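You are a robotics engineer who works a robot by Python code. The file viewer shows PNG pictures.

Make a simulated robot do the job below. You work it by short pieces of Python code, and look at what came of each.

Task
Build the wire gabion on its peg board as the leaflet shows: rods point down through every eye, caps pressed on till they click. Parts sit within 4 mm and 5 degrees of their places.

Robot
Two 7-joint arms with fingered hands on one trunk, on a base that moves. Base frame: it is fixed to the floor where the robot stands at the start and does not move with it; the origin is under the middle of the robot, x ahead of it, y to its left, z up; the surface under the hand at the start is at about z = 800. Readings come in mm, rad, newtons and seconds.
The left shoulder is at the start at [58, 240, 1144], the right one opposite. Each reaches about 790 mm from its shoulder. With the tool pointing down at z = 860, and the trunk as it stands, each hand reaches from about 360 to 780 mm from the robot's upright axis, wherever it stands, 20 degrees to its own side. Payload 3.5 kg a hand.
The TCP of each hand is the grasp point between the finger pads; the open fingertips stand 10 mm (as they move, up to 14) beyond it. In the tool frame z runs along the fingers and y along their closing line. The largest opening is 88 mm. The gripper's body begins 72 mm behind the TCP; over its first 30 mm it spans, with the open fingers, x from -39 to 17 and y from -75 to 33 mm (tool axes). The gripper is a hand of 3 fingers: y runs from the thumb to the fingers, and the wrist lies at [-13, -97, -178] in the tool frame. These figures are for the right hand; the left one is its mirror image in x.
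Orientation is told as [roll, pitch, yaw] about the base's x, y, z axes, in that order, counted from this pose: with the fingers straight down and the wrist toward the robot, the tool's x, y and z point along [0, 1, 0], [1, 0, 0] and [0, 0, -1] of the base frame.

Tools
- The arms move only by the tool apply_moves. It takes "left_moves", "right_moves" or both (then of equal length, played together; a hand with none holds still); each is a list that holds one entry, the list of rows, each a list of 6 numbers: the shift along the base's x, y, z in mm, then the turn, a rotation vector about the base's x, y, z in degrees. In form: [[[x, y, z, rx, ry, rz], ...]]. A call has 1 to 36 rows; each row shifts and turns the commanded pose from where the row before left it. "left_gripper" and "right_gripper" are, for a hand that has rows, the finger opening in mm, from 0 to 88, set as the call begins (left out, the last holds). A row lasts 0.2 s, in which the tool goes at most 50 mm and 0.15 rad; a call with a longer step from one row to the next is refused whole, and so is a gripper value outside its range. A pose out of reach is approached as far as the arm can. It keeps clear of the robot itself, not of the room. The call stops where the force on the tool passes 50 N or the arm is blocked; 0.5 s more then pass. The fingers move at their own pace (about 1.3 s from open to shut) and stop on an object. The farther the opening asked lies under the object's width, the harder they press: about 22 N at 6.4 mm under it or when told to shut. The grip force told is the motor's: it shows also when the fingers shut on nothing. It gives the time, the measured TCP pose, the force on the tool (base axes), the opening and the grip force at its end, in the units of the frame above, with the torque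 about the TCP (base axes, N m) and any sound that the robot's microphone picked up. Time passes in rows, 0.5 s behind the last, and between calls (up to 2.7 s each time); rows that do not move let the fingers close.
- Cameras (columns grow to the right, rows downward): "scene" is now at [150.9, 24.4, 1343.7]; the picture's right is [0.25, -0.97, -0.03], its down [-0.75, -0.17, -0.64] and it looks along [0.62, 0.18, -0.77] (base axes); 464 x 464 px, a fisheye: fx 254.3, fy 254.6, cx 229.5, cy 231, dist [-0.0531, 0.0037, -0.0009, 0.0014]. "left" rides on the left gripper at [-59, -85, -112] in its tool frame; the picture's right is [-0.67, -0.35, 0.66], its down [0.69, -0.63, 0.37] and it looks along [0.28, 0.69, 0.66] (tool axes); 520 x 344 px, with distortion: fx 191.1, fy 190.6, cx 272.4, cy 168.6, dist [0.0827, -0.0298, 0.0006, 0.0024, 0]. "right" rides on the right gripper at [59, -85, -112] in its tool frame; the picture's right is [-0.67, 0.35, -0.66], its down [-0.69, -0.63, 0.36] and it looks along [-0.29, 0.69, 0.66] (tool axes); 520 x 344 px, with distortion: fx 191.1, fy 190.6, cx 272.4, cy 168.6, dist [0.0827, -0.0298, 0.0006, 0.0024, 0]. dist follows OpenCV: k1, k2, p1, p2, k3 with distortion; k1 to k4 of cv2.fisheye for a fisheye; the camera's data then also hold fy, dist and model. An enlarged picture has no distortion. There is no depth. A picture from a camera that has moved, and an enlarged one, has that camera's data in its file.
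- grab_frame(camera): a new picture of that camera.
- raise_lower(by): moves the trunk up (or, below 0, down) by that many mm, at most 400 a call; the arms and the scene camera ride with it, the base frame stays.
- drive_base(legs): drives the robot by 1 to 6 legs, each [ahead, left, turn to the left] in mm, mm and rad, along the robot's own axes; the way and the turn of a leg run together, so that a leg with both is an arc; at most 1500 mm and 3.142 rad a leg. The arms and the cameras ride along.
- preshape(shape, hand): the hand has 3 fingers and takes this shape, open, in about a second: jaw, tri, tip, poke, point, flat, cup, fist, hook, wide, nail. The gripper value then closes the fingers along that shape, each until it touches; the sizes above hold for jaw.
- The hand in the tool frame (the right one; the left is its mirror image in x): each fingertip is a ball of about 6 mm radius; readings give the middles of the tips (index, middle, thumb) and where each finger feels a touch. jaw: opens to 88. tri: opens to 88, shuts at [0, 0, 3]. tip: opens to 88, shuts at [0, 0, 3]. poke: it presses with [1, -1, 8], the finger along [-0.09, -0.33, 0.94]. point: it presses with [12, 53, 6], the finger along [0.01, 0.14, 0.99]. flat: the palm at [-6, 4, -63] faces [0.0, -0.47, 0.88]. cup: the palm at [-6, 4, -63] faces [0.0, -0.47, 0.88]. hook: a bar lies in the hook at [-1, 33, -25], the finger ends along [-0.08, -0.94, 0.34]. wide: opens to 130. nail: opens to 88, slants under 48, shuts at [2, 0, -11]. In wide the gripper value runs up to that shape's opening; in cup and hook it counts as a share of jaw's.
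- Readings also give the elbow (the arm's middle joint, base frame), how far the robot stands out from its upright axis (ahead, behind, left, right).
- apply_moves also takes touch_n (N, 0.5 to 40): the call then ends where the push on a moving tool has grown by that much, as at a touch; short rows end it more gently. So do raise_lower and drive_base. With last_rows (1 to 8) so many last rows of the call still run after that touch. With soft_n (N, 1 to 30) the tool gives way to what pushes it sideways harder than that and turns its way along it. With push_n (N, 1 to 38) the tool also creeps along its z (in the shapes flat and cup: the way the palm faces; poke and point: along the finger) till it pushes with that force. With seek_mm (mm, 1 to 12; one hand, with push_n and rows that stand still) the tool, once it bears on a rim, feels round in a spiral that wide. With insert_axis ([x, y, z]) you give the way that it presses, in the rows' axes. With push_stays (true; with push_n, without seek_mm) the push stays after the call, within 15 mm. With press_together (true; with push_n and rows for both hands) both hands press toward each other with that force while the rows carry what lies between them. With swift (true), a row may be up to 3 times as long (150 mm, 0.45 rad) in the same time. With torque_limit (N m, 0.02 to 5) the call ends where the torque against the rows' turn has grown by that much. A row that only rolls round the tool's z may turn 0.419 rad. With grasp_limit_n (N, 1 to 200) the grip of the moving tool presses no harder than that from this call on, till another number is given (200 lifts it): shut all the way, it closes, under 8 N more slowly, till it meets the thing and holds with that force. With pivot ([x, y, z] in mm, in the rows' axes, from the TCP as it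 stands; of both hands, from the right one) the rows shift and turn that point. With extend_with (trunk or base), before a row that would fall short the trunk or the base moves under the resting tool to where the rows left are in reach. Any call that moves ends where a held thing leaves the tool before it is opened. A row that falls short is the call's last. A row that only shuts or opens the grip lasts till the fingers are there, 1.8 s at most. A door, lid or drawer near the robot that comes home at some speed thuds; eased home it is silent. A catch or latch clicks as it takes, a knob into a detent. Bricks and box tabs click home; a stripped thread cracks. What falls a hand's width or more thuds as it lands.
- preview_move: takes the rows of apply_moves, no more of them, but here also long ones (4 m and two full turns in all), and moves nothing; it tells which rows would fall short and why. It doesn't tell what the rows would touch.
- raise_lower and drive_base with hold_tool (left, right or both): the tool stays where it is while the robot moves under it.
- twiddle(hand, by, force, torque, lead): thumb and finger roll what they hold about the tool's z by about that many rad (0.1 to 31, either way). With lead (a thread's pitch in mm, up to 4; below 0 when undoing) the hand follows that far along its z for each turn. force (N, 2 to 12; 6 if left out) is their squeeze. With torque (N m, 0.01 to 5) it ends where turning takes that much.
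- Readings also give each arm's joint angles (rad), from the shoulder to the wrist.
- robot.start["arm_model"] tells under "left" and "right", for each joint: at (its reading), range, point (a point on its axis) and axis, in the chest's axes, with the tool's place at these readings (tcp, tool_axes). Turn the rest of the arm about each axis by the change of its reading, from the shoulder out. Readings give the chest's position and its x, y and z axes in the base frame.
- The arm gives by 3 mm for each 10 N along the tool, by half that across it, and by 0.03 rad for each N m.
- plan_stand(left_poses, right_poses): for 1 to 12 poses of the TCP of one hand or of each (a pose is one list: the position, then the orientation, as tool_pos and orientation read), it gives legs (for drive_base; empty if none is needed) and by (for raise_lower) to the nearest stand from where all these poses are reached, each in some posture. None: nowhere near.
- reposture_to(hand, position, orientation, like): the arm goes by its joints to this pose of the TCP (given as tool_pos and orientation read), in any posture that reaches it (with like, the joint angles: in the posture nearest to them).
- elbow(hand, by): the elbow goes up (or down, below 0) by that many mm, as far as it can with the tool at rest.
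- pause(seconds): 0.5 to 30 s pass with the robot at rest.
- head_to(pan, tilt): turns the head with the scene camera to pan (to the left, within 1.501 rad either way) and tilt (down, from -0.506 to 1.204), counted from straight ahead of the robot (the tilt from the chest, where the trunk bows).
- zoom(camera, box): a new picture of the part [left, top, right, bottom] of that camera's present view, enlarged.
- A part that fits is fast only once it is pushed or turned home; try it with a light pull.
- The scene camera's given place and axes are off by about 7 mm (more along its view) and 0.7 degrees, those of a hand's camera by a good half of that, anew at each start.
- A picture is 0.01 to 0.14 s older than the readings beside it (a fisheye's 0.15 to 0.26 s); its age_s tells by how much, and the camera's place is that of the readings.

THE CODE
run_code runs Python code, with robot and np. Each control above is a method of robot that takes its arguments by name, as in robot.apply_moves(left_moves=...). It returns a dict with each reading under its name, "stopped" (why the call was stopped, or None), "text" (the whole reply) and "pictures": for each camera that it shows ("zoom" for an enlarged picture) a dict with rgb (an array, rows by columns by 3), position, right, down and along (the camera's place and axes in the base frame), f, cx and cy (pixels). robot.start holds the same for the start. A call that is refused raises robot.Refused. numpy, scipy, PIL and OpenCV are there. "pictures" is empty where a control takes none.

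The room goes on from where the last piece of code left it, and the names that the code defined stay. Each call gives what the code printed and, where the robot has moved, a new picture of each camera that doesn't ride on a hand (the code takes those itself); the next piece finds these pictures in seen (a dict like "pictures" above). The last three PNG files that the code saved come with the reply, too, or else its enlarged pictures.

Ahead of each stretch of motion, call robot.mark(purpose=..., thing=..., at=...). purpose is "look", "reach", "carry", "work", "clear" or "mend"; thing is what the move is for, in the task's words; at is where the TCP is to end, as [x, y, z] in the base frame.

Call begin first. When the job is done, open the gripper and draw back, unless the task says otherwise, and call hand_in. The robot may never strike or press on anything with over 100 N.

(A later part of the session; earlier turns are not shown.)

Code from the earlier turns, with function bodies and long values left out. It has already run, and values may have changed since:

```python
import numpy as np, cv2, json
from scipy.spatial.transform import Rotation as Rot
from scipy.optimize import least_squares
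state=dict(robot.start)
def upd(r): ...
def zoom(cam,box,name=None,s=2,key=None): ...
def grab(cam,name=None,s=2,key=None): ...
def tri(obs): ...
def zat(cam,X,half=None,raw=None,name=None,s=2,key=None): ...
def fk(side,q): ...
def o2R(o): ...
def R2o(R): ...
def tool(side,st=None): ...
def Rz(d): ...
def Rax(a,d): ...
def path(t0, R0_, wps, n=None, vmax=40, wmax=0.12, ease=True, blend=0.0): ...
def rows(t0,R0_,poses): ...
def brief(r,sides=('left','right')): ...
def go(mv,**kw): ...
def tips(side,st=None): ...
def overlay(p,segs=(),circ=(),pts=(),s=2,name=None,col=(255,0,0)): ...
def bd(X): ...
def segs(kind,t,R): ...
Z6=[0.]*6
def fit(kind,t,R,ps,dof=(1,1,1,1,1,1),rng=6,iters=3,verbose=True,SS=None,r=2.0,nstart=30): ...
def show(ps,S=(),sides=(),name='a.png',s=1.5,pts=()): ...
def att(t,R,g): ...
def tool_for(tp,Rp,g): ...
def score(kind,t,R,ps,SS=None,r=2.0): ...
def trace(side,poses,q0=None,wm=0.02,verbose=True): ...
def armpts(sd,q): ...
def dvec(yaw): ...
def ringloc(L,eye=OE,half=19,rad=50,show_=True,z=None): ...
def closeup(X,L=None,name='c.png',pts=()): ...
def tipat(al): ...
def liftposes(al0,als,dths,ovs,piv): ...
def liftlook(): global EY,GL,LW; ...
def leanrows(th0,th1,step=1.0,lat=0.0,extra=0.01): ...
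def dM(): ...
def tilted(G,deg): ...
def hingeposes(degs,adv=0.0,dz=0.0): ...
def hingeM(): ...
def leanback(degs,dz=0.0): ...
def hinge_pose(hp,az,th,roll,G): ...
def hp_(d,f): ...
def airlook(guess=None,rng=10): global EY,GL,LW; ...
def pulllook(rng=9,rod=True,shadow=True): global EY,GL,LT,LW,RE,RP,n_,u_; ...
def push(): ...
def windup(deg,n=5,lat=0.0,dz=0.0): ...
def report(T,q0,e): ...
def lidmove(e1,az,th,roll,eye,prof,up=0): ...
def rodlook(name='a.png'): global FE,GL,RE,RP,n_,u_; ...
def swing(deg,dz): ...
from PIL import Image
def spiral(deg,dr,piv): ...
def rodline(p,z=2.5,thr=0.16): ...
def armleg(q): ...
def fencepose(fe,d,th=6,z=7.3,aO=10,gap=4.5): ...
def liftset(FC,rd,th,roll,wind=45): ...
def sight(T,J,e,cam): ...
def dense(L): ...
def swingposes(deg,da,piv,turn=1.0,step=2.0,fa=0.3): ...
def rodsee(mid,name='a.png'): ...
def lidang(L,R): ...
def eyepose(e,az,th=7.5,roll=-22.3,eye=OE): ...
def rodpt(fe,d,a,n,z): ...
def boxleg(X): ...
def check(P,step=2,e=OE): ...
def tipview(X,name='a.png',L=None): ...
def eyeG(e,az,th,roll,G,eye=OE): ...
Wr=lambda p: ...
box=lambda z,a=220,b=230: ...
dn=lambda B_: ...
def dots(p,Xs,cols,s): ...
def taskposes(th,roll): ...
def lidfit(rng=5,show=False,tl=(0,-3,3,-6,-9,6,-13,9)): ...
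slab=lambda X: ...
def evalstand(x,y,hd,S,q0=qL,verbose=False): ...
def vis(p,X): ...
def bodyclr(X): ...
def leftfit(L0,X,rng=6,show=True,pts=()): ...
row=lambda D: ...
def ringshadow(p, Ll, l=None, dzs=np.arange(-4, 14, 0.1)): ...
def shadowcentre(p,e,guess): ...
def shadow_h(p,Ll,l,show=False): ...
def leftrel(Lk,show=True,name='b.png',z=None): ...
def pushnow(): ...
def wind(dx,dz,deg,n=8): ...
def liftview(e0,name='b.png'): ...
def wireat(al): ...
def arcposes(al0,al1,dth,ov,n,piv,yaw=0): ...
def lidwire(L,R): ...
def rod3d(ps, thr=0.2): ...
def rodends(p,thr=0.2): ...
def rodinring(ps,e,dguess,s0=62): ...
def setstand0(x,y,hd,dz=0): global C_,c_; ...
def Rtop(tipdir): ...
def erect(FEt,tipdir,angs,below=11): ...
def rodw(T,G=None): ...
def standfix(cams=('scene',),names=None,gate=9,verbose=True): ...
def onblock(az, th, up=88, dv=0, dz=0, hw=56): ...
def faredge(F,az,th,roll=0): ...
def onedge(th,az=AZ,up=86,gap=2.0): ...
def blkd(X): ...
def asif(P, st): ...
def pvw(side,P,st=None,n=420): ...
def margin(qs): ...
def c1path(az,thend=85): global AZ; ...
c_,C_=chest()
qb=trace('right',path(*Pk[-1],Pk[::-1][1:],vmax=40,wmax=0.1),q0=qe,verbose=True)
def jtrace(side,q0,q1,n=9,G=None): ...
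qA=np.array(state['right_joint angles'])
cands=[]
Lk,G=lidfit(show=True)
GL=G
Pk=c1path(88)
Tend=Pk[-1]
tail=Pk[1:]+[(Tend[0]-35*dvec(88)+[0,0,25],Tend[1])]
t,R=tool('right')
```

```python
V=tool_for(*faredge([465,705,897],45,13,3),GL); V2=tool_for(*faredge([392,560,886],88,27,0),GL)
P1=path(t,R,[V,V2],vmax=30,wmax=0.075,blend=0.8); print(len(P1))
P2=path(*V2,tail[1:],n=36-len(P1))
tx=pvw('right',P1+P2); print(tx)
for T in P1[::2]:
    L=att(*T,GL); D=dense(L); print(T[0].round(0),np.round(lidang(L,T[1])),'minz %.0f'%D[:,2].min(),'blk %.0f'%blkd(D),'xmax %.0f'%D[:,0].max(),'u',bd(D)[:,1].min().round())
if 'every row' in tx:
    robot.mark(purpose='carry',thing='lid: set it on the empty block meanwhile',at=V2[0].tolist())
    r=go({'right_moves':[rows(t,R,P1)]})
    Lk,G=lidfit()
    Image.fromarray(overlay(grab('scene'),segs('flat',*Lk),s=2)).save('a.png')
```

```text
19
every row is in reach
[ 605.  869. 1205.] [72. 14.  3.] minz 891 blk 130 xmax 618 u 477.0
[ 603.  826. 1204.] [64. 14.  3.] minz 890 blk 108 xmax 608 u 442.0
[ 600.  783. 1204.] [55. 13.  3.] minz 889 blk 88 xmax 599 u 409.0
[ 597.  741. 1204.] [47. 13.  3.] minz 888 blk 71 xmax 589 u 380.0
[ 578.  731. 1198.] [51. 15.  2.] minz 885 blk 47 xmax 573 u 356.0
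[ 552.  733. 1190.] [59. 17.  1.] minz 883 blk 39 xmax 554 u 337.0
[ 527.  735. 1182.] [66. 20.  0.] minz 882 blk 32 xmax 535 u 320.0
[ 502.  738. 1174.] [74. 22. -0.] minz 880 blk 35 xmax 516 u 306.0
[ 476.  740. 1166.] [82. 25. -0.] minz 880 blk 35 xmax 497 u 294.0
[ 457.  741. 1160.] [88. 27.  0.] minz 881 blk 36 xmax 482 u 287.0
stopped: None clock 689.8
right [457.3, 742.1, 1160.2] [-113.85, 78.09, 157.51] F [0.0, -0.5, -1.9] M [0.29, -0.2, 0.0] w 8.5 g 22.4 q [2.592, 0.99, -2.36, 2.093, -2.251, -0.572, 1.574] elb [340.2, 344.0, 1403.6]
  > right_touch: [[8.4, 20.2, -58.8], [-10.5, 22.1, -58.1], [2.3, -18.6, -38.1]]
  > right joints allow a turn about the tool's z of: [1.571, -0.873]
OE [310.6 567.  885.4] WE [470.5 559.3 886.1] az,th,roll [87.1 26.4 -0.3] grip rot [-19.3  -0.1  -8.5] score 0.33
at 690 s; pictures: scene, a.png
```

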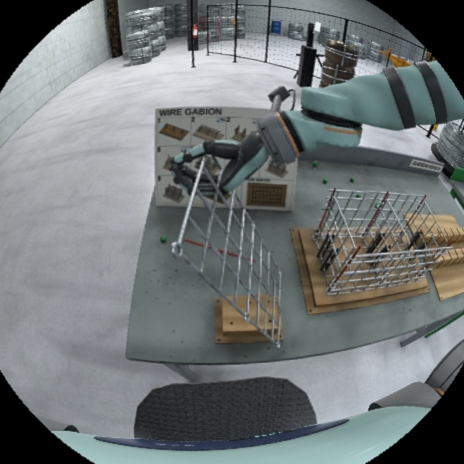

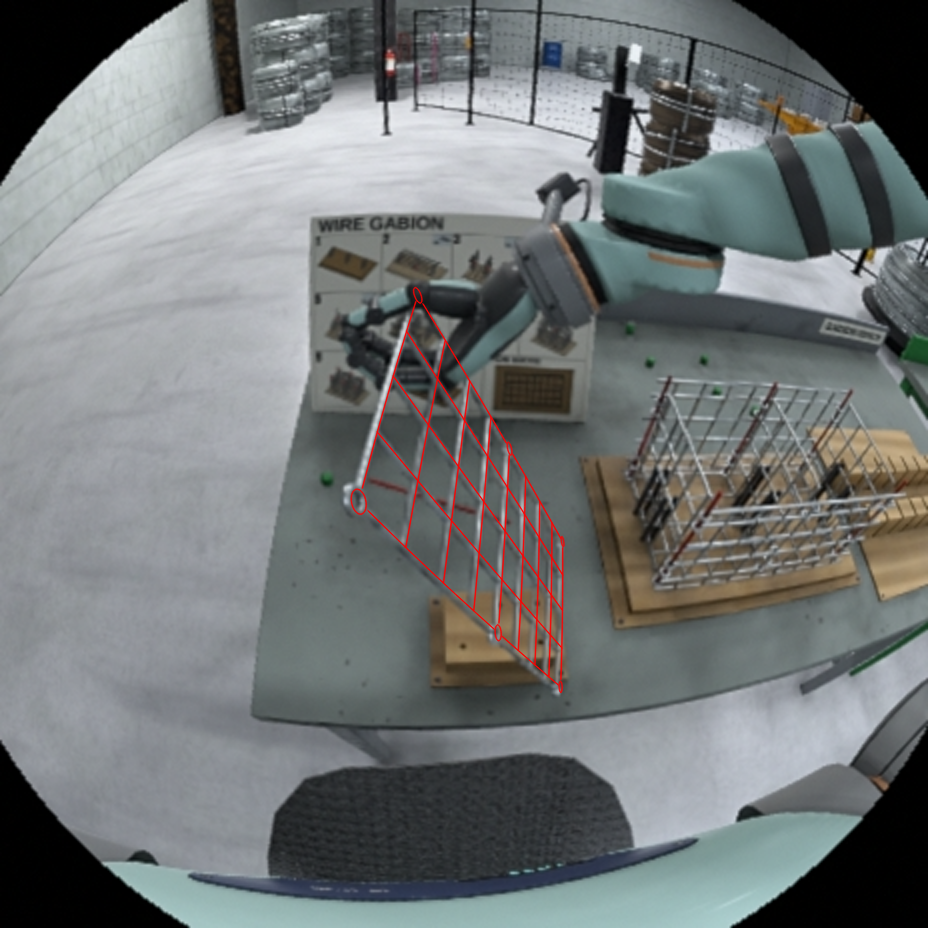

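```python
t,R=tool('right')
Pk=c1path(88); tail=Pk[2:]
P2=path(t,R,tail,vmax=30,wmax=0.07,blend=0.8); print(len(P2))
Tend=tail[-1]
print(pvw('right',P2+path(*Tend,[(Tend[0]-35*dvec(88)+[0,0,25],Tend[1])])))
qs=trace('right',P2,verbose=False); print(np.round(qs[::3],2).tolist())
for az in(95,100,106):
    Pk_=c1path(az)[2:]; print(az,pvw('right',path(t,R,Pk_,vmax=30,wmax=0.07,blend=0.8)))
```

```text
16
right hand would fall short: row 12, 13, 14, 15, 16 (row 12: the arm would meet the robot's body; short by 17.0 mm and 0.07 rad; another posture of the arm reaches the last pose; with extend_with the robot looks for a place from which the rows are in reach)
[[2.55, 0.99, -2.33, 2.1, -2.32, -0.53, 1.59], [2.46, 0.87, -2.36, 2.14, -2.4, -0.38, 1.55], [2.46, 0.55, -2.4, 1.99, -2.37, -0.37, 1.67], [2.47, 0.21, -2.48, 1.78, -2.39, -0.47, 1.93], [2.43, -0.04, -2.56, 1.56, -2.49, -0.64, 2.28], [2.31, -0.16, -2.57, 1.35, -2.76, -0.79, 2.66]]
95 right hand would fall short: row 12, 13, 14, 15, 16, 17 (row 12: the arm would meet the robot's body; short by 8.0 mm and 0.035 rad; another posture of the arm reaches the last pose; with extend_with the robot looks for a place from which the rows are in reach)
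100 right hand would fall short: row 12, 13, 14, 15, 16, 17 (row 12: the arm would meet the robot's body; short by 9.0 mm and 0.035 rad; another posture of the arm reaches the last pose; with extend_with the robot looks for a place from which the rows are in reach)
106 right hand would fall short: row 14, 15, 16, 17, 18, 19 (row 14: the arm would meet the robot's body; short by 9.0 mm and 0.035 rad; another posture of the arm reaches the last pose; with extend_with the robot looks for a place from which the rows are in reach)
at 690 s; pictures: scene
```

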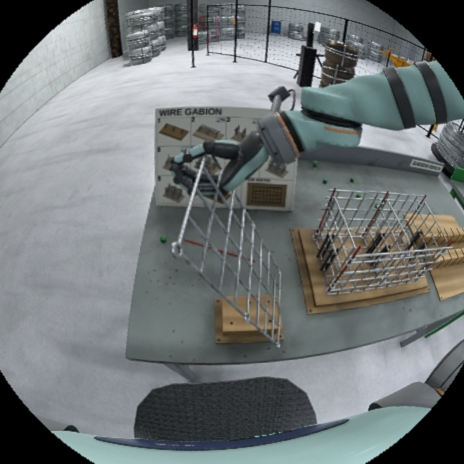

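```python
def selfmotion(side,T,q0,zs):
    q=np.array(q0,float); tc=C_.T@(T[0]-c_); Rc=C_.T@T[1]; out=[]
    for z in zs:
        qp=q.copy()
        def f(q):
            a,Bm,P_=fk(side,q); return np.r_[(a-tc)/100,Rot.from_matrix(Bm@Rc.T).as_rotvec(),((c_+C_@P_[3])[2]-z)/300,0.001*(q-qp)]
        q=least_squares(f,q).x; out.append(q); print(z,q.round(2).tolist(),armpts(side,q)[0][3].round(0))
    return out
q0=state['right_joint angles']
o=selfmotion('right',(t,R),q0,range(1400,1200,-15))
```

```text
1400 [2.58, 0.98, -2.35, 2.08, -2.26, -0.57, 1.57] [ 346.  349. 1400.]
1385 [2.5, 1.04, -2.25, 2.09, -2.45, -0.51, 1.71] [ 355.  333. 1385.]
1370 [2.43, 1.08, -2.14, 2.09, -2.66, -0.46, 1.87] [ 363.  321. 1370.]
1355 [2.35, 1.12, -2.04, 2.09, -2.87, -0.44, 2.05] [ 371.  310. 1355.]
1340 [2.26, 1.14, -1.94, 2.1, -3.07, -0.44, 2.24] [ 378.  301. 1340.]
1325 [2.18, 1.16, -1.83, 2.1, -3.26, -0.45, 2.41] [ 384.  294. 1325.]
1310 [2.1, 1.18, -1.73, 2.1, -3.43, -0.47, 2.57] [ 390.  288. 1310.]
1295 [2.01, 1.18, -1.62, 2.1, -3.57, -0.5, 2.71] [ 395.  283. 1295.]
1280 [1.93, 1.18, -1.52, 2.1, -3.68, -0.54, 2.84] [ 400.  280. 1280.]
1265 [1.85, 1.18, -1.42, 2.1, -3.78, -0.59, 2.94] [ 405.  277. 1265.]
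1250 [1.77, 1.17, -1.33, 2.1, -3.85, -0.64, 3.03] [ 409.  275. 1250.]
1235 [1.7, 1.15, -1.23, 2.1, -3.92, -0.69, 3.11] [ 413.  275. 1235.]
1220 [1.63, 1.13, -1.15, 2.09, -3.97, -0.75, 3.18] [ 416.  275. 1220.]
1205 [1.57, 1.11, -1.06, 2.09, -4.02, -0.8, 3.24] [ 420.  276. 1205.]
at 690 s; pictures: none, as the robot has not moved
```

```python
for az in(100,110,120):
    Pk_=c1path(az)[2:]; Te=Pk_[-1]; Pk_=Pk_+[(Te[0]-35*dvec(az)+[0,0,25],Te[1])]
    Pp=path(t,R,Pk_,n=14)
    for st in[None,(45,700,9.2),(40,740,5),(30,690,16),(-10,700,9.2)]:
        print(az,st,pvw('right',Pp,st,n=150))
```

```text
100 None right hand would fall short: row 9, 10, 11, 12 (row 9: the arm would meet the robot's body; short by 8.0 mm and 0.035 rad; another posture of the arm 
100 (45, 700, 9.2) right hand would fall short: row 10, 11, 12, 13, 14 (row 10: the arm would meet the robot's body; short by 18.0 mm and 0.07 rad; another posture of th
100 (40, 740, 5) right hand would fall short: row 10, 11, 12, 13, 14 (row 10: the arm would meet the robot's body; short by 9.0 mm and 0.035 rad; another posture of th
100 (30, 690, 16) right hand would fall short: row 11, 12, 13, 14 (row 11: the arm would meet the robot's body; short by 23.0 mm and 0.087 rad; another posture of the a
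100 (-10, 700, 9.2) right hand would fall short: row 11, 12, 13, 14 (row 11: the arm would meet the robot's body; short by 25.0 mm and 0.087 rad; another posture of the a
110 None right hand would fall short: row 10, 11, 12 (row 10: the arm would meet the robot's body; short by 29.0 mm and 0.105 rad; another posture of the arm r
110 (45, 700, 9.2) right hand would fall short: row 10, 11, 12, 13, 14 (row 10: the arm would meet the robot's body; short by 8.0 mm and 0.035 rad; another posture of th
110 (40, 740, 5) right hand would fall short: row 10, 11, 12, 13, 14 (row 10: the arm would meet the robot's body; short by 6.0 mm and 0.017 rad; another posture of th
110 (30, 690, 16) right hand would fall short: row 11, 12, 13, 14 (row 11: the arm would meet the robot's body; short by 19.0 mm and 0.07 rad; another posture of the ar
110 (-10, 700, 9.2) right hand would fall short: row 10, 11, 12, 13, 14 (row 10: the arm would meet the robot's body; short by 10.0 mm and 0.035 rad; another posture of t
120 None right hand would fall short: row 10, 11, 12 (row 10: the arm would meet the robot's body; short by 32.0 mm and 0.122 rad; another posture of the arm r
120 (45, 700, 9.2) right hand would fall short: row 11, 12, 13, 14 (row 11: the arm would meet the robot's body; short by 32.0 mm and 0.122 rad; another posture of the a
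120 (40, 740, 5) right hand would fall short: row 11, 12, 13, 14 (row 11: the arm would meet the robot's body; short by 21.0 mm and 0.087 rad; another posture of the a
120 (30, 690, 16) right hand would fall short: row 11, 12, 13, 14 (row 11: the arm would meet the robot's body; short by 20.0 mm and 0.07 rad; another posture of the ar
120 (-10, 700, 9.2) right hand would fall short: row 11, 12, 13, 14 (row 11: the arm would meet the robot's body; short by 30.0 mm and 0.122 rad; another posture of the a
at 690 s; pictures: scene
```

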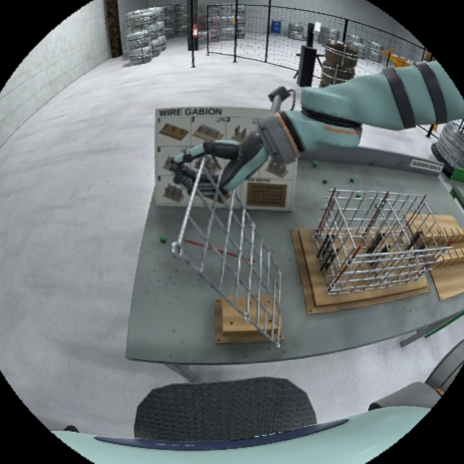

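```python
import io, contextlib
def quiet(f,*a,**k):
    with contextlib.redirect_stdout(io.StringIO()): return f(*a,**k)
for az in(70,66,62,58,54):
    Tq=(t+[10,0,15],Rz(az-87.1)@R); q1=trace('right',path(t,R,[Tq]),verbose=False)[-1]
    z0=armpts('right',q1)[0][3][2]; zs=np.arange(z0,1220,-6); o=np.array(quiet(selfmotion,'right',Tq,q1,zs)); i=np.argmin(np.abs(o[:,5]))
    L=att(*Tq,GL); D=dense(L)
    print(az,'start',q1.round(2).tolist(),'min|q6| %.3f at z %.0f q5 %.2f'%(o[i,5],zs[i],o[i,4]),'end',o[-1].round(2).tolist(),'blk %.0f'%blkd(D),'minz %.0f'%D[:,2].min())
```

```text
70 start [2.58, 1.07, -2.2, 2.23, -2.25, -0.1, 1.53] min|q6| -0.065 at z 1385 q5 -3.11 end [1.64, 1.12, -1.06, 2.23, -4.54, -0.79, 3.94] blk 48 minz 897
66 start [2.53, 1.1, -2.11, 2.26, -2.21, 0.06, 1.45] min|q6| 0.058 at z 1389 q5 -2.21 end [1.63, 1.1, -1.04, 2.26, -1.96, 0.85, 0.54] blk 47 minz 897
62 start [2.45, 1.12, -1.99, 2.3, -2.24, 0.23, 1.44] min|q6| 0.230 at z 1376 q5 -2.25 end [1.64, 1.08, -1.03, 2.29, -2.1, 0.93, 0.68] blk 47 minz 897
58 start [2.39, 1.13, -1.89, 2.33, -2.3, 0.39, 1.46] min|q6| 0.390 at z 1367 q5 -2.31 end [1.65, 1.06, -1.03, 2.32, -2.22, 1.0, 0.79] blk 47 minz 897
54 start [2.36, 1.11, -1.82, 2.35, -2.37, 0.52, 1.51] min|q6| 0.525 at z 1363 q5 -2.38 end [1.67, 1.03, -1.04, 2.34, -2.32, 1.09, 0.89] blk 47 minz 897
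at 690 s; pictures: none, as the robot has not moved
```

```python
Tq=(t+[8,0,12],Rz(60-87.1)@R)
robot.mark(purpose='carry',thing='lid: set it on the empty block meanwhile',at=Tq[0].tolist())
r=go({'right_moves':[rows(t,R,path(t,R,[Tq],wmax=0.085))]})
if state['right_joint angles'][5]>0.1:
    r=upd(robot.elbow(hand='right',by=float(1235-state['right_elbow'][2]))); brief(r,['right'])
t,R=tool('right')
Pk=c1path(90); tail=Pk[2:]
P2=path(t,R,tail,vmax=30,wmax=0.075,blend=0.8); print(len(P2),pvw('right',P2))
qs=trace('right',P2,verbose=False); print(np.round(qs[::3],2).tolist())
```

```text
stopped: None clock 692.0
right [463.9, 741.8, 1173.6] [-114.31, 78.09, 129.66] F [-0.5, 0.1, -2.8] M [0.19, -0.3, 0.0] w 8.2 g 22.1 q [2.386, 1.145, -1.892, 2.335, -2.279, 0.354, 1.421] elb [357.5, 303.9, 1364.5]
  > right_touch: [[8.0, 20.1, -58.8], [-9.7, 23.7, -57.2], [0.8, -19.7, -37.9]]
  > right joints allow a turn about the tool's z of: [5.061, -0.698]
stopped: None clock 693.3
right [464.8, 742.2, 1171.6] [-113.9, 78.27, 130.12] F [0.1, -0.4, -3.4] M [0.18, -0.3, 0.02] w 8.4 g 22.0 q [1.71, 1.105, -1.108, 2.332, -2.162, 0.902, 0.81] elb [417.8, 286.5, 1237.4]
  > right_touch: [[7.3, 20.3, -58.2], [-9.0, 23.0, -57.3], [2.4, -19.0, -37.8]]
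20 every row is in reach
[[1.69, 1.1, -1.12, 2.32, -2.12, 0.87, 0.75], [1.6, 1.13, -1.15, 2.27, -1.79, 0.76, 0.31], [1.5, 1.11, -1.14, 2.19, -1.52, 0.83, -0.18], [1.57, 0.93, -1.29, 2.08, -1.63, 0.94, -0.18], [1.65, 0.7, -1.45, 1.89, -1.73, 1.04, -0.12], [1.7, 0.48, -1.57, 1.68, -1.74, 1.17, -0.14], [1.72, 0.28, -1.68, 1.44, -1.72, 1.31, -0.23]]
at 693 s; pictures: scene
```

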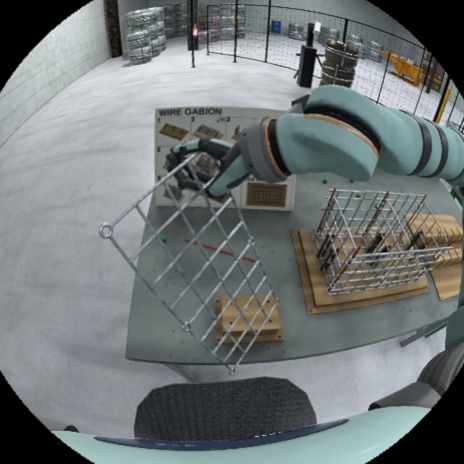

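```python
AZ=93; Pk=c1path(AZ)
W2=[tool_for(*faredge([388,530,880],84,31,0),GL)]+Pk[2:6]
P2=path(t,R,W2,vmax=30,wmax=0.075,blend=0.8); tx=pvw('right',P2); print(len(P2),tx)
mn=99
for T in P2:
    L=att(*T,GL); D=np.vstack([np.linspace(s[j],s[j+1],80 if len(s)==2 else 2) for s in segs('flat',*L) for j in range(len(s)-1)]); mn=min(mn,blkd(D))
    print(T[0].round(0),np.round(lidang(L,T[1])),'minz %.0f'%D[:,2].min(),'blk %.1f'%blkd(D),'u',bd(D)[:,1].min().round())
if 'every row' in tx and mn>3:
    robot.mark(purpose='carry',thing='lid: set it on the empty block meanwhile',at=P2[-1][0].tolist())
    r=go({'right_moves':[rows(t,R,P2)]})
    Lk,G=lidfit()
    pl=grab('left'); zl=zat('left',[385,700,880],half=90,raw=pl)
    show([zat('scene',[385,680,880],half=90),zl],segs('flat',*Lk),name='a.png',s=1.5)
```

```text
18 every row is in reach
[ 465.  741. 1169.] [63. 28. -0.] minz 892 blk 42.1 u 299.0
[ 466.  737. 1163.] [67. 28. -0.] minz 888 blk 40.8 u 288.0
[ 466.  734. 1157.] [71. 29. -0.] minz 885 blk 39.6 u 277.0
[ 467.  731. 1152.] [76. 30. -0.] minz 881 blk 36.3 u 268.0
[ 467.  728. 1146.] [80. 30. -0.] minz 878 blk 36.1 u 259.0
[ 464.  726. 1136.] [84. 31. -0.] minz 871 blk 35.1 u 253.0
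[ 453.  727. 1116.] [88. 33. -0.] minz 858 blk 41.2 u 245.0
[ 440.  730. 1091.] [91. 35. -0.] minz 841 blk 40.8 u 240.0
[ 433.  737. 1067.] [93. 38.  0.] minz 830 blk 38.6 u 235.0
[ 431.  750. 1044.] [93. 43.  0.] minz 825 blk 33.7 u 231.0
[ 430.  763. 1021.] [93. 47.  0.] minz 822 blk 27.3 u 229.0
[430. 776. 999.] [93. 51.  0.] minz 819 blk 21.8 u 227.0
[429. 787. 976.] [93. 55.  0.] minz 818 blk 16.4 u 226.0
[429. 798. 954.] [93. 59.  0.] minz 817 blk 10.7 u 226.0
[428. 806. 933.] [93. 64.  0.] minz 819 blk 7.0 u 226.0
[428. 812. 914.] [93. 68.  0.] minz 823 blk 5.6 u 224.0
[428. 816. 895.] [93. 72.  0.] minz 829 blk 4.8 u 223.0
[427. 819. 885.] [93. 74.  0.] minz 831 blk 4.5 u 223.0
stopped: None clock 698.0
right [428.1, 818.3, 885.7] [-14.67, 46.41, -103.76] F [-0.6, -1.4, -2.0] M [0.1, -0.12, -0.01] w 8.2 g 22.3 q [1.728, 0.421, -1.614, 1.644, -1.717, 1.201, -0.18] elb [454.9, 478.7, 1172.8]
  > right_touch: [[8.4, 19.6, -59.3], [-9.9, 22.8, -57.4], [1.4, -19.1, -38.0]]
  > right joints allow a turn about the tool's z of: [5.411, -1.222]
OE [293.2 492.6 829.3] WE [453.  492.5 837.5] az,th,roll [ 79.7  74.1 -10.7] grip rot [-20.2   2.9  -8. ] score 0.30
at 698 s; pictures: scene, a.png
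```

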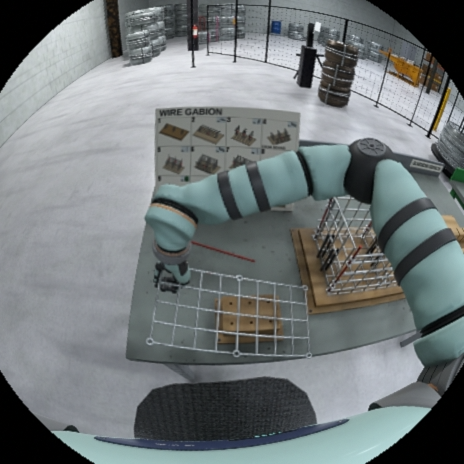

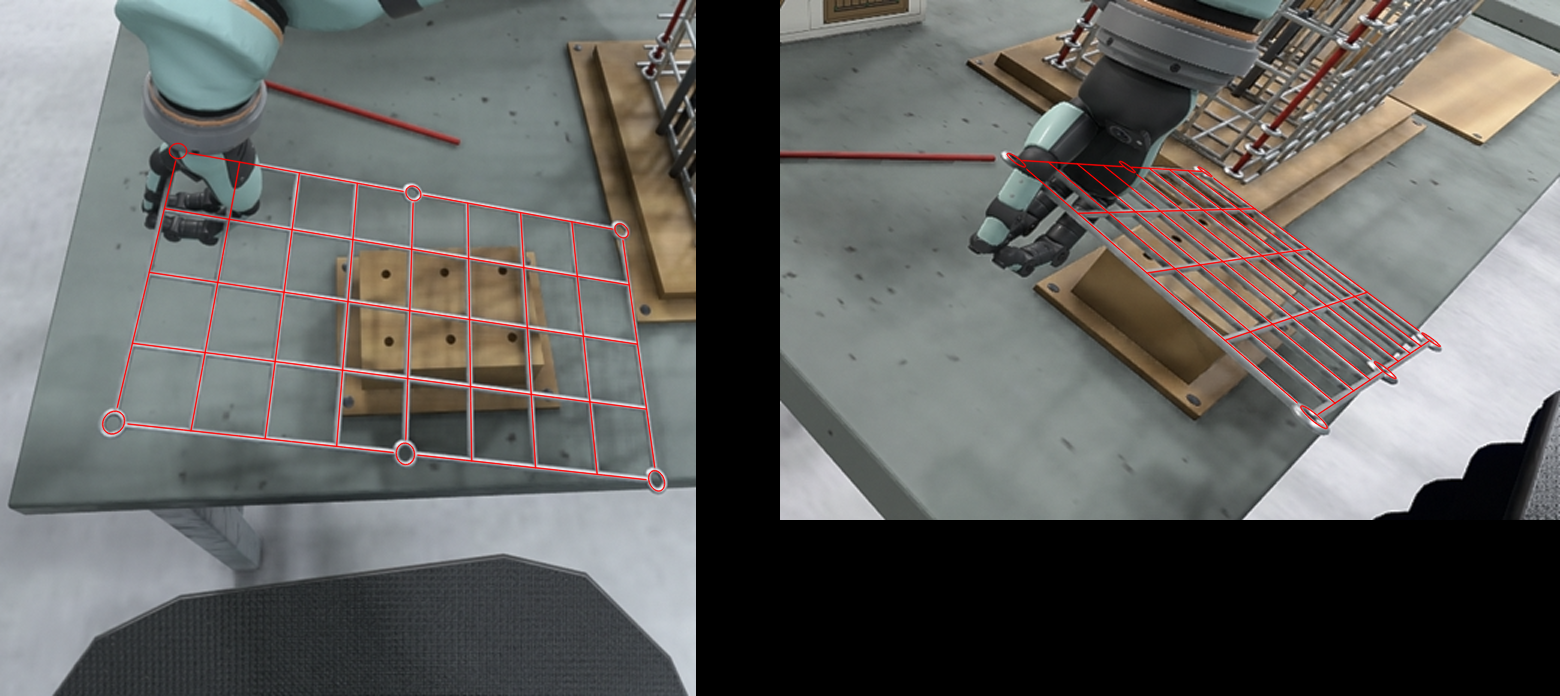

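```python
t,R=tool('right'); print('lid centre',Lk[0])
Lf=onedge(86,93,gap=2.5); Lf=(Lf[0]+[4,-2,0],Lf[1]); Tf=tool_for(*Lf,G); print(Lf[0],Tf[0],np.degrees(R2o(Tf[1])))
print('open tips z',[(Tf[0]+Tf[1]@np.array(x_))[2].round(1) for x_ in([5,27,2],[-9,28,3],[0,-28,1])])
P3=path(t,R,[Tf],vmax=18,wmax=0.06); print(len(P3),pvw('right',P3))
robot.mark(purpose='carry',thing='lid: set it on the empty block meanwhile',at=Tf[0].tolist())
r=go({'right_moves':[rows(t,R,P3)]})
Lk,G=lidfit(); print('centre',Lk[0],'normal',Lk[1][:,2].round(3).tolist())
```

```text
lid centre [371.  646.7 876.4]
[381.3 646.1 858.7] [429.6 818.3 830.4] [ -14.7   34.5 -101. ]
open tips z [np.float64(812.5), np.float64(814.1), np.float64(845.5)]
5 every row is in reach
stopped: None clock 699.5
right [428.6, 820.3, 831.3] [-14.5, 34.84, -101.18] F [-0.5, -0.1, -0.5] M [0.03, -0.06, -0.03] w 8.2 g 22.3 q [1.716, 0.232, -1.714, 1.375, -1.649, 1.353, -0.375] elb [443.6, 528.2, 1151.1]
  > right_touch: [[7.9, 20.1, -58.3], [-10.3, 23.4, -57.3], [2.1, -18.7, -38.2]]
  > right joints allow a turn about the tool's z of: [5.411, -1.396]
OE [303.4 486.5 846.3] WE [463.4 491.2 847. ] az,th,roll [88.1 86.  -3.6] grip rot [-20.4   3.4  -7. ] score 0.29
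centre [378.7 648.4 857.7] normal [-0.002, -0.069, 0.998]
at 699 s; pictures: scene, 6451_zoom.png, 6452_zoom.png, 6453_zoom.png
```

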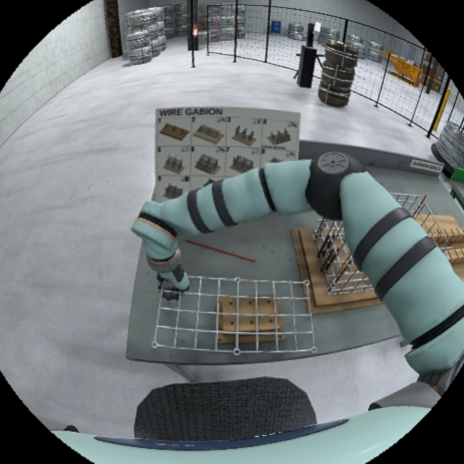

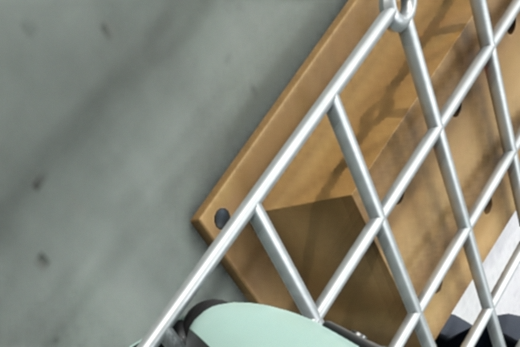

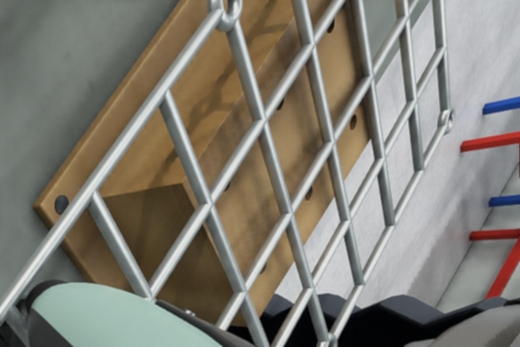

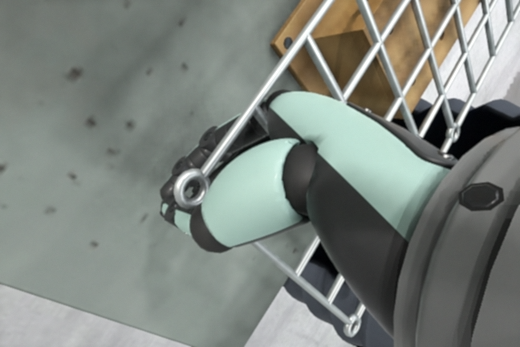

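```python
robot.mark(purpose='clear',thing='lid',at=state['right_tool_pos'])
r=go({'right_moves':[[Z6,Z6,Z6]]},right_gripper=38)
print(state['right_fingertips'])
raw=grab('scene'); zs_=zat('scene',tool('right')[0]+[0,-25,30],half=28,raw=raw); pl=grab('left'); zl=zat('left',tool('right')[0]+[0,-25,30],half=30,raw=pl)
pr=[zoom('right',[250,0,460,140]),zoom('right',[330,0,520,150]),zoom('right',[200,60,440,300]),zat('scene',[380,650,852],half=90,raw=raw)]
Lflat=(np.array([378.7,648.4,852.2]),Rax([1,0,0],-4)@Lk[1])
Lk=fit('flat',*Lflat,pr[:3],rng=5,verbose=False,nstart=14); print(Lk[0],Lk[1][:,2].round(3).tolist(),score('flat',*Lk,pr[:3]))
show([zs_,zl,pr[2],pr[3]],segs('flat',*Lk),sides=['right'],name='a.png',s=1.3)
```

```text
stopped: None clock 701.2
right [428.7, 820.4, 831.8] [-14.73, 34.89, -101.07] F [0.4, -0.1, 0.7] M [0.01, 0.0, -0.03] w 38.4 g 0.1 q [1.716, 0.234, -1.712, 1.375, -1.649, 1.353, -0.379] elb [443.6, 528.2, 1151.1]
  > left_mean force: [0.07, -0.18, -0.06]
  > right_mean force: [-0.17, -0.44, -0.66]
  > right joints allow a turn about the tool's z of: [5.411, -1.396]
[[4.7, 25.1, 3.9], [-8.7, 25.1, 3.7], [-0.2, -26.0, 2.9]]
[379.9 652.6 851.6] [0.002, 0.001, 1.0] 0.26397109031677246
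at 701 s; pictures: scene, a.png
```

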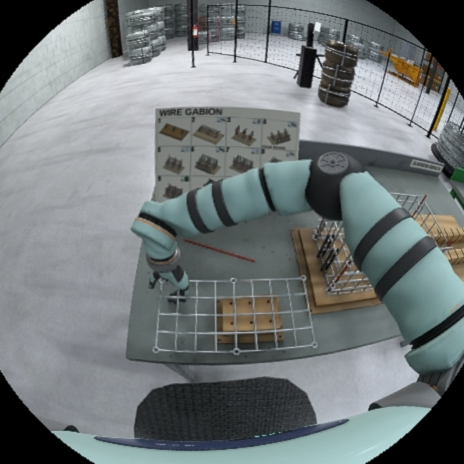

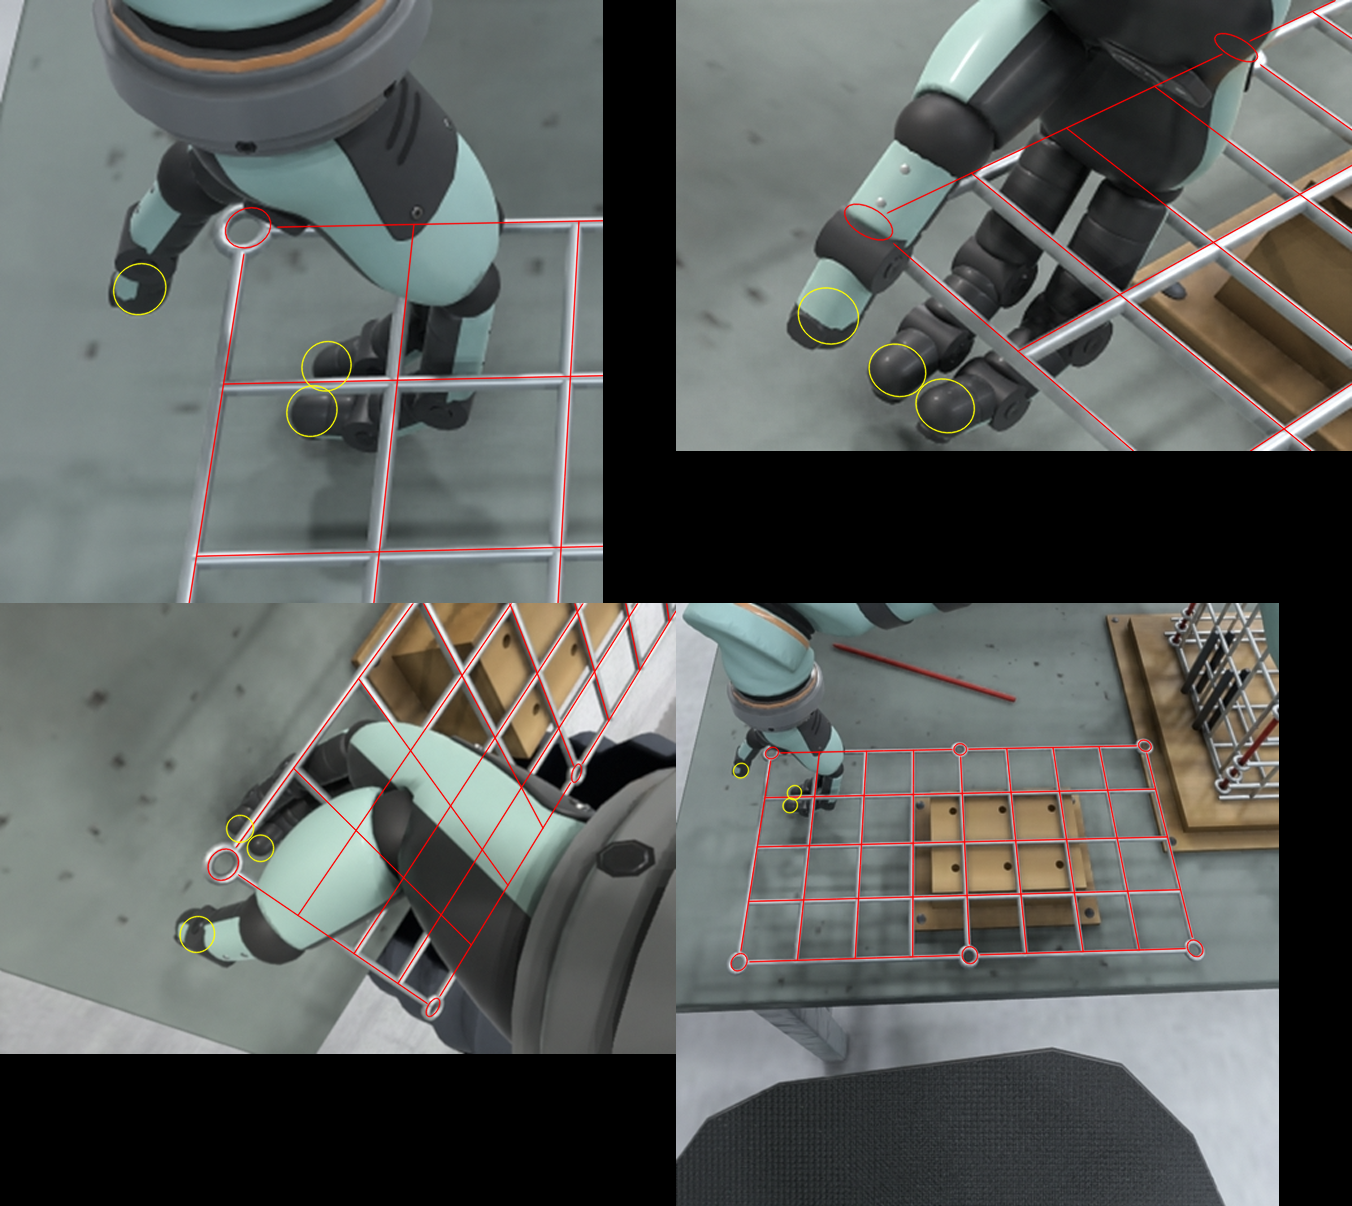

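```python
t,R=tool('right'); LID=Lk
Jm=[]
for s_,l_ in[((478,292),(1143,208)),((448,405),(1082,338)),((356,420),(998,398))]:
    X,e_=tri([(zs_,np.array(s_)/1.3),(zl,(np.array(l_)-[676,0])/1.3)]); Jm.append(R.T@(X-t)); print(X,e_,'tool',Jm[-1].round(1),'lid',(LID[1].T@(X-LID[0])).round(1))
for X in tips('right'): print('tip lid',(LID[1].T@(X-LID[0])).round(1))
print('tool axes in lid',(LID[1].T@R).round(2).tolist())
```

```text
[424.8 758.  862. ] [2.7 2.7] tool [ -7.4  33.6 -60.3] lid [-101.3   53.4   10.5]
[413.1 766.9 829.7] [0.4 0.4] tool [-12.5  46.7 -27.8] lid [-111.2   42.5  -21.8]
[412.1 790.6 819.1] [0.6 0.6] tool [-12.3  33.8  -5.2] lid [-135.    43.5  -32.3]
tip lid [-145.2   61.1  -38. ]
tip lid [-146.7   48.1  -35.1]
tip lid [-185.5   67.8   -6.9]
tool axes in lid [[0.12, 0.79, -0.6], [0.97, -0.22, -0.09], [-0.21, -0.57, -0.79]]
at 701 s; pictures: none, as the robot has not moved
```

```python
def chain(pts,rs,n=5):
    pts=np.array(pts,float); X=[];r_=[]
    for i in range(len(pts)-1): X+=list(np.linspace(pts[i],pts[i+1],n)); r_+=list(np.linspace(rs[i],rs[i+1],n))
    return np.array(X),np.array(r_)
HM=[chain([[-9,10,-90],[-9,31,-62],[-8.7,46,-28],[-8.7,34,-5],[-8.7,25.1,3.7]],[13,10,8,7,6.2]),chain([[7,10,-90],[8,31,-62],[6,46,-28],[5,34,-5],[4.7,25.1,3.9]],[13,10,8,7,6.2]),chain([[0,-20,-75],[0,-33,-40],[0,-35,-16],[0,-26,2.9]],[14,9,7.5,6.2])]
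HX=np.vstack([h[0] for h in HM]); HR=np.concatenate([h[1] for h in HM])
def meshclr(T,L,HX=HX,HR=HR,table=800):
    Xw=T[0]+HX@T[1].T; Y=(Xw-L[0])@L[1]
    du=Y[:,0]-np.clip(np.round(Y[:,0]/40),-4,4)*40; dv=Y[:,1]-np.clip(np.round(Y[:,1]/40),-2,2)*40
    ou=np.maximum(np.abs(Y[:,0])-160,0); ov=np.maximum(np.abs(Y[:,1])-80,0)
    d1=np.sqrt(du**2+ov**2+Y[:,2]**2); d2=np.sqrt(dv**2+ou**2+Y[:,2]**2)
    return np.minimum(np.minimum(d1,d2)-2-HR,Xw[:,2]-HR-table)
print('now',meshclr((t,R),LID).min())
pivp=LID[0]+LID[1]@[-112,55,-10]
def Tof(x): Q=Rax(LID[1][:,1],x[3]); return pivp+Q@(t-pivp)+LID[1]@x[:3],Q@R
print([ (a_,np.degrees(R2o(Tof([0,0,0,a_])[1])).round()) for a_ in(-20,20)])
N=7; xe=np.array([22,5,52,-20.])
def obj(z):
    X=np.vstack([np.zeros(4),z.reshape(N,4)]); o=[]
    for i in range(N):
        for s in(0.33,0.67,1): o.append(3*np.maximum(4.5-meshclr(Tof(X[i]*(1-s)+X[i+1]*s),LID),0)*min(1,(i+s)/1.5))
    o.append(0.25*np.diff(X,2,axis=0).ravel()); o.append([X[-1,2]-52,0.05*(X[-1,3]+15)]); o.append(0.03*np.diff(X,axis=0).ravel())
    return np.concatenate(o)
z0=np.array([[5,4,1,-3],[12,5,6,-7],[18,5,13,-11],[22,5,21,-14],[25,5,30,-16],[26,5,41,-17],[26,5,52,-17.]])
s=least_squares(obj,z0.ravel()); X=s.x.reshape(N,4); print(X.round(1))
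PW=[Tof(x_) for x_ in X]; print([meshclr(T,LID).min().round(1) for T in PW]); print(pvw('right',PW))
```

```text
now -0.6291262454695179
[(-20, array([ -9.,  16., -99.])), (20, array([ -24.,   54., -108.]))]
[[  1.7   6.5  25.1 -39.6]
 [ -2.9   6.4  37.6 -63.5]
 [ -4.4   6.5  36.  -67.3]
 [ -3.    6.1  23.6 -47.5]
 [ 38.    6.5  49.9  -5.7]
 [ 77.9   7.   56.2  29.1]
 [117.1   7.5  52.6  60.4]]
[np.float64(3.2), np.float64(4.4), np.float64(4.3), np.float64(2.8), np.float64(6.9), np.float64(21.8), np.float64(23.6)]
right hand would fall short: row 1, 2, 3, 4, 5 (row 1: the arm would meet the robot's body; short by 6.0 mm and 0.175 rad; another posture of the arm reaches the last pose; with extend_with the robot looks for a place from which the rows are in reach)
at 701 s; pictures: scene
```

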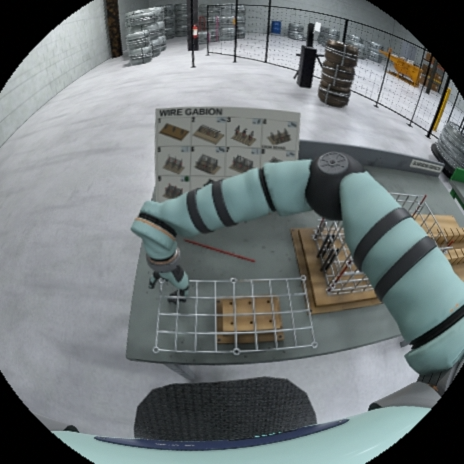

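```python
for amax in(-10,-18,-26):
    X=[]; prev_=np.zeros(2)
    for h_,fa in[(2,0.15),(6,0.35),(11,0.55),(17,0.75),(24,0.9),(32,1),(42,1),(56,1)]:
        best=max(((min(meshclr(Tof([du,dv,h_,amax*fa]),LID).min(),5.5)-0.03*np.hypot(du-prev_[0],dv-prev_[1]),du,dv) for du in np.arange(prev_[0]-3,prev_[0]+10,1.) for dv in np.arange(0,10,1.)))
        prev_=np.array(best[1:]); X.append([best[1],best[2],h_,amax*fa])
    PW=[Tof(x_) for x_ in X]; print(amax,np.round(X,1).tolist(),[float(meshclr(T,LID).min().round(1)) for T in PW]); print(pvw('right',PW,n=200))
    if amax==-18: PW18=PW
```

```text
-10 [[0.0, 2.0, 2.0, -1.5], [0.0, 3.0, 6.0, -3.5], [0.0, 4.0, 11.0, -5.5], [3.0, 5.0, 17.0, -7.5], [12.0, 6.0, 24.0, -9.0], [21.0, 6.0, 32.0, -10.0], [30.0, 6.0, 42.0, -10.0], [30.0, 6.0, 56.0, -10.0]] [0.1, 1.1, 0.9, 1.8, 1.9, -0.4, 0.0, 8.0]
every row is in reach
-18 [[0.0, 2.0, 2.0, -2.7], [0.0, 3.0, 6.0, -6.3], [1.0, 4.0, 11.0, -9.9], [2.0, 5.0, 17.0, -13.5], [9.0, 6.0, 24.0, -16.2], [14.0, 6.0, 32.0, -18.0], [23.0, 6.0, 42.0, -18.0], [26.0, 6.0, 56.0, -18.0]] [0.1, 1.1, 1.1, 1.9, 2.7, 0.9, -1.9, 6.1]
every row is in reach
-26 [[0.0, 2.0, 2.0, -3.9], [0.0, 3.0, 6.0, -9.1], [1.0, 4.0, 11.0, -14.3], [1.0, 5.0, 17.0, -19.5], [6.0, 6.0, 24.0, -23.4], [10.0, 6.0, 32.0, -26.0], [14.0, 6.0, 42.0, -26.0], [23.0, 6.0, 56.0, -26.0]] [0.2, 1.1, 1.3, 2.0, 2.9, 2.4, -2.5, 5.4]
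every row is in reach
at 701 s; pictures: scene
```

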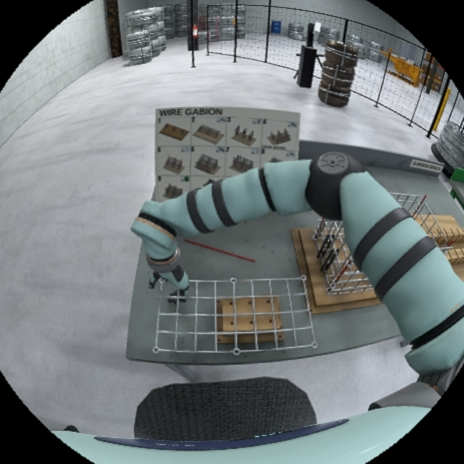

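```python
def parts(T):
    c=meshclr(T,LID); return [ (round(float(c[a_:b_].min()),1),int(c[a_:b_].argmin())) for a_,b_ in((0,20),(20,40),(40,55))]
for T in PW18: print(parts(T),(LID[1].T@(T[0]+T[1]@[0,-26,2.9]-LID[0])).round(0),(LID[1].T@(T[0]+T[1]@[4.7,25,3.9]-LID[0])).round(0))
for h_ in(8,16,24,30,36,42,48):
    res_=sorted(((meshclr(Tof([du,dv,h_,a_]),LID)[:].min(),du,dv,a_) for du in np.arange(-4,36,2.) for dv in np.arange(2,10,1.) for a_ in(-24,-18,-12,-6,0,6)),reverse=True); print(h_,np.round(res_[:4],1).tolist())
```

```text
[(0.7, 7), (0.1, 6), (14.9, 11)] [-186.   70.   -8.] [-144.   63.  -37.]
[(1.7, 7), (1.1, 7), (15.5, 11)] [-185.   71.   -9.] [-142.   64.  -35.]
[(1.6, 8), (1.1, 7), (14.7, 12)] [-184.   72.   -9.] [-139.   65.  -32.]
[(2.2, 9), (1.9, 8), (13.8, 12)] [-182.   73.   -7.] [-136.   66.  -28.]
[(2.7, 9), (3.3, 9), (6.4, 13)] [-174.   74.   -4.] [-127.   67.  -22.]
[(1.1, 16), (3.8, 9), (0.9, 14)] [-169.   74.    2.] [-121.   67.  -15.]
[(-1.9, 19), (1.3, 19), (4.0, 14)] [-160.   74.   12.] [-112.   67.   -5.]
[(6.2, 19), (6.1, 19), (18.2, 14)] [-157.   74.   26.] [-109.   67.    9.]
8 [[1.3, 4.0, 3.0, -12.0], [1.3, 0.0, 3.0, -12.0], [1.3, 12.0, 3.0, -12.0], [1.3, 8.0, 3.0, -12.0]]
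16 [[1.9, 6.0, 5.0, -24.0], [1.9, 8.0, 5.0, -24.0], [1.9, 0.0, 5.0, -24.0], [1.9, 10.0, 5.0, -24.0]]
24 [[2.9, 10.0, 6.0, -24.0], [2.9, 6.0, 6.0, -24.0], [2.9, 8.0, 6.0, -24.0], [2.8, 10.0, 6.0, -18.0]]
30 [[3.1, 10.0, 6.0, -24.0], [2.9, 10.0, 7.0, -24.0], [2.2, 10.0, 5.0, -24.0], [1.9, 10.0, 8.0, -24.0]]
36 [[-0.0, 12.0, 8.0, -24.0], [-0.0, 12.0, 5.0, -24.0], [-0.0, 12.0, 9.0, -24.0], [-0.0, 12.0, 7.0, -24.0]]
42 [[4.0, -2.0, 8.0, 6.0], [4.0, -2.0, 5.0, 6.0], [4.0, -2.0, 3.0, 6.0], [4.0, -2.0, 9.0, 6.0]]
48 [[9.3, 0.0, 2.0, 6.0], [9.3, 0.0, 5.0, 6.0], [9.3, 0.0, 3.0, 6.0], [9.3, 0.0, 6.0, 6.0]]
at 701 s; pictures: none, as the robot has not moved
```

```python
HM2=[chain([[-9,10,-90],[-9,31,-62],[-8.7,49,-29],[-8.7,40,-5.5],[-8.7,32,3.7]],[13,10,8,7,6.2]),chain([[7,10,-90],[8,31,-62],[6,49,-29],[5,40,-5.5],[4.7,32,3.5]],[13,10,8,7,6.2]),chain([[0,-20,-75],[0,-36,-41],[0,-40,-17],[0,-33,2.5]],[14,9,7.5,6.2])]
HX2=np.vstack([h[0] for h in HM2]); HR2=np.concatenate([h[1] for h in HM2])
mc=lambda x: meshclr(Tof(x),LID,HX2,HR2).min()
for amax in(-8,-14,-20):
    X=[]
    for h_,fa,dv in[(3,0.15,2),(8,0.35,3.5),(14,0.55,4.5),(20,0.75,5.5),(26,0.9,6),(32,1,6.5),(38,1,7),(44,1,7),(52,1,7)]:
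        dus=np.arange(-4,34,1.); c=np.array([mc([du,dv,h_,amax*fa]) for du in dus]); ok=dus[c>=c.max()-0.4]
        X.append([h_,ok.min(),ok.max(),round(c.max(),1)])
    print(amax,np.array(X).tolist())
```

```text
-8 [[3.0, -3.0, 11.0, 0.3], [8.0, -3.0, 12.0, 0.9], [14.0, -1.0, 12.0, 1.6], [20.0, 1.0, 13.0, 1.6], [26.0, 9.0, 12.0, 2.1], [32.0, 14.0, 16.0, 0.8], [38.0, 24.0, 25.0, 0.3], [44.0, 28.0, 29.0, 2.9], [52.0, 29.0, 32.0, 6.8]]
-14 [[3.0, -3.0, 11.0, 0.3], [8.0, -3.0, 12.0, 0.9], [14.0, -2.0, 12.0, 1.6], [20.0, 0.0, 13.0, 1.5], [26.0, 5.0, 11.0, 2.1], [32.0, 12.0, 13.0, 2.6], [38.0, 20.0, 21.0, 1.6], [44.0, 25.0, 25.0, 3.2], [52.0, 26.0, 29.0, 6.0]]
-20 [[3.0, -3.0, 12.0, 0.3], [8.0, -3.0, 12.0, 0.9], [14.0, -2.0, 12.0, 1.6], [20.0, -1.0, 12.0, 1.4], [26.0, 3.0, 10.0, 2.1], [32.0, 7.0, 12.0, 2.8], [38.0, 16.0, 17.0, 3.2], [44.0, 21.0, 22.0, 3.7], [52.0, 23.0, 26.0, 5.5]]
at 701 s; pictures: none, as the robot has not moved
```

```python
X=[[1.5,2,3,-3],[3.5,3.5,8,-7],[5,4.5,14,-11],[6,5.5,20,-15],[8,6,26,-18],[11.5,6.5,32,-20],[16.5,7,38,-20],[21.5,7,44,-20],[25,7,53,-20],[28,7,72,-19],[34,7,100,-16]]
PW=[Tof(x_) for x_ in X]; print([float(mc(x_).round(1)) for x_ in X],pvw('right',PW))
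robot.mark(purpose='clear',thing='lid',at=PW[-1][0].tolist())
r=go({'right_moves':[[Z6]+rows(t,R,PW)]},right_gripper=52)
raw=grab('scene'); pr=[zat('scene',[380,650,852],half=90,raw=raw),zat('left',[380,650,852],half=90)]
Lk=fit('flat',*LID,pr,rng=5,verbose=False,nstart=14); print(LID[0],Lk[0],Lk[1][:,2].round(3).tolist(),np.degrees(np.arctan2(Lk[1][1,0],Lk[1][0,0])),score('flat',*Lk,pr))
show(pr,segs('flat',*Lk),name='a.png',s=1.4)
```

```text
[0.3, 0.9, 1.6, 1.4, 2.1, 2.8, 3.4, 3.7, 5.7, 18.5, 45.5] every row is in reach
stopped: None clock 704.5
right [438.1, 782.0, 916.3] [-9.91, 19.19, -98.55] F [0.2, 0.0, -0.1] M [0.02, 0.02, -0.03] w 51.5 g 0.1 q [1.977, 0.25, -1.765, 1.368, -1.552, 1.724, -0.531] elb [430.9, 548.0, 1228.0]
  > right joints allow a turn about the tool's z of: [4.712, -2.094]
[379.9 652.6 851.6] [379.3 653.1 850.4] [-0.001, 0.002, 1.0] -86.0578954522574 0.3364989161491394
at 705 s; pictures: scene, a.png
```

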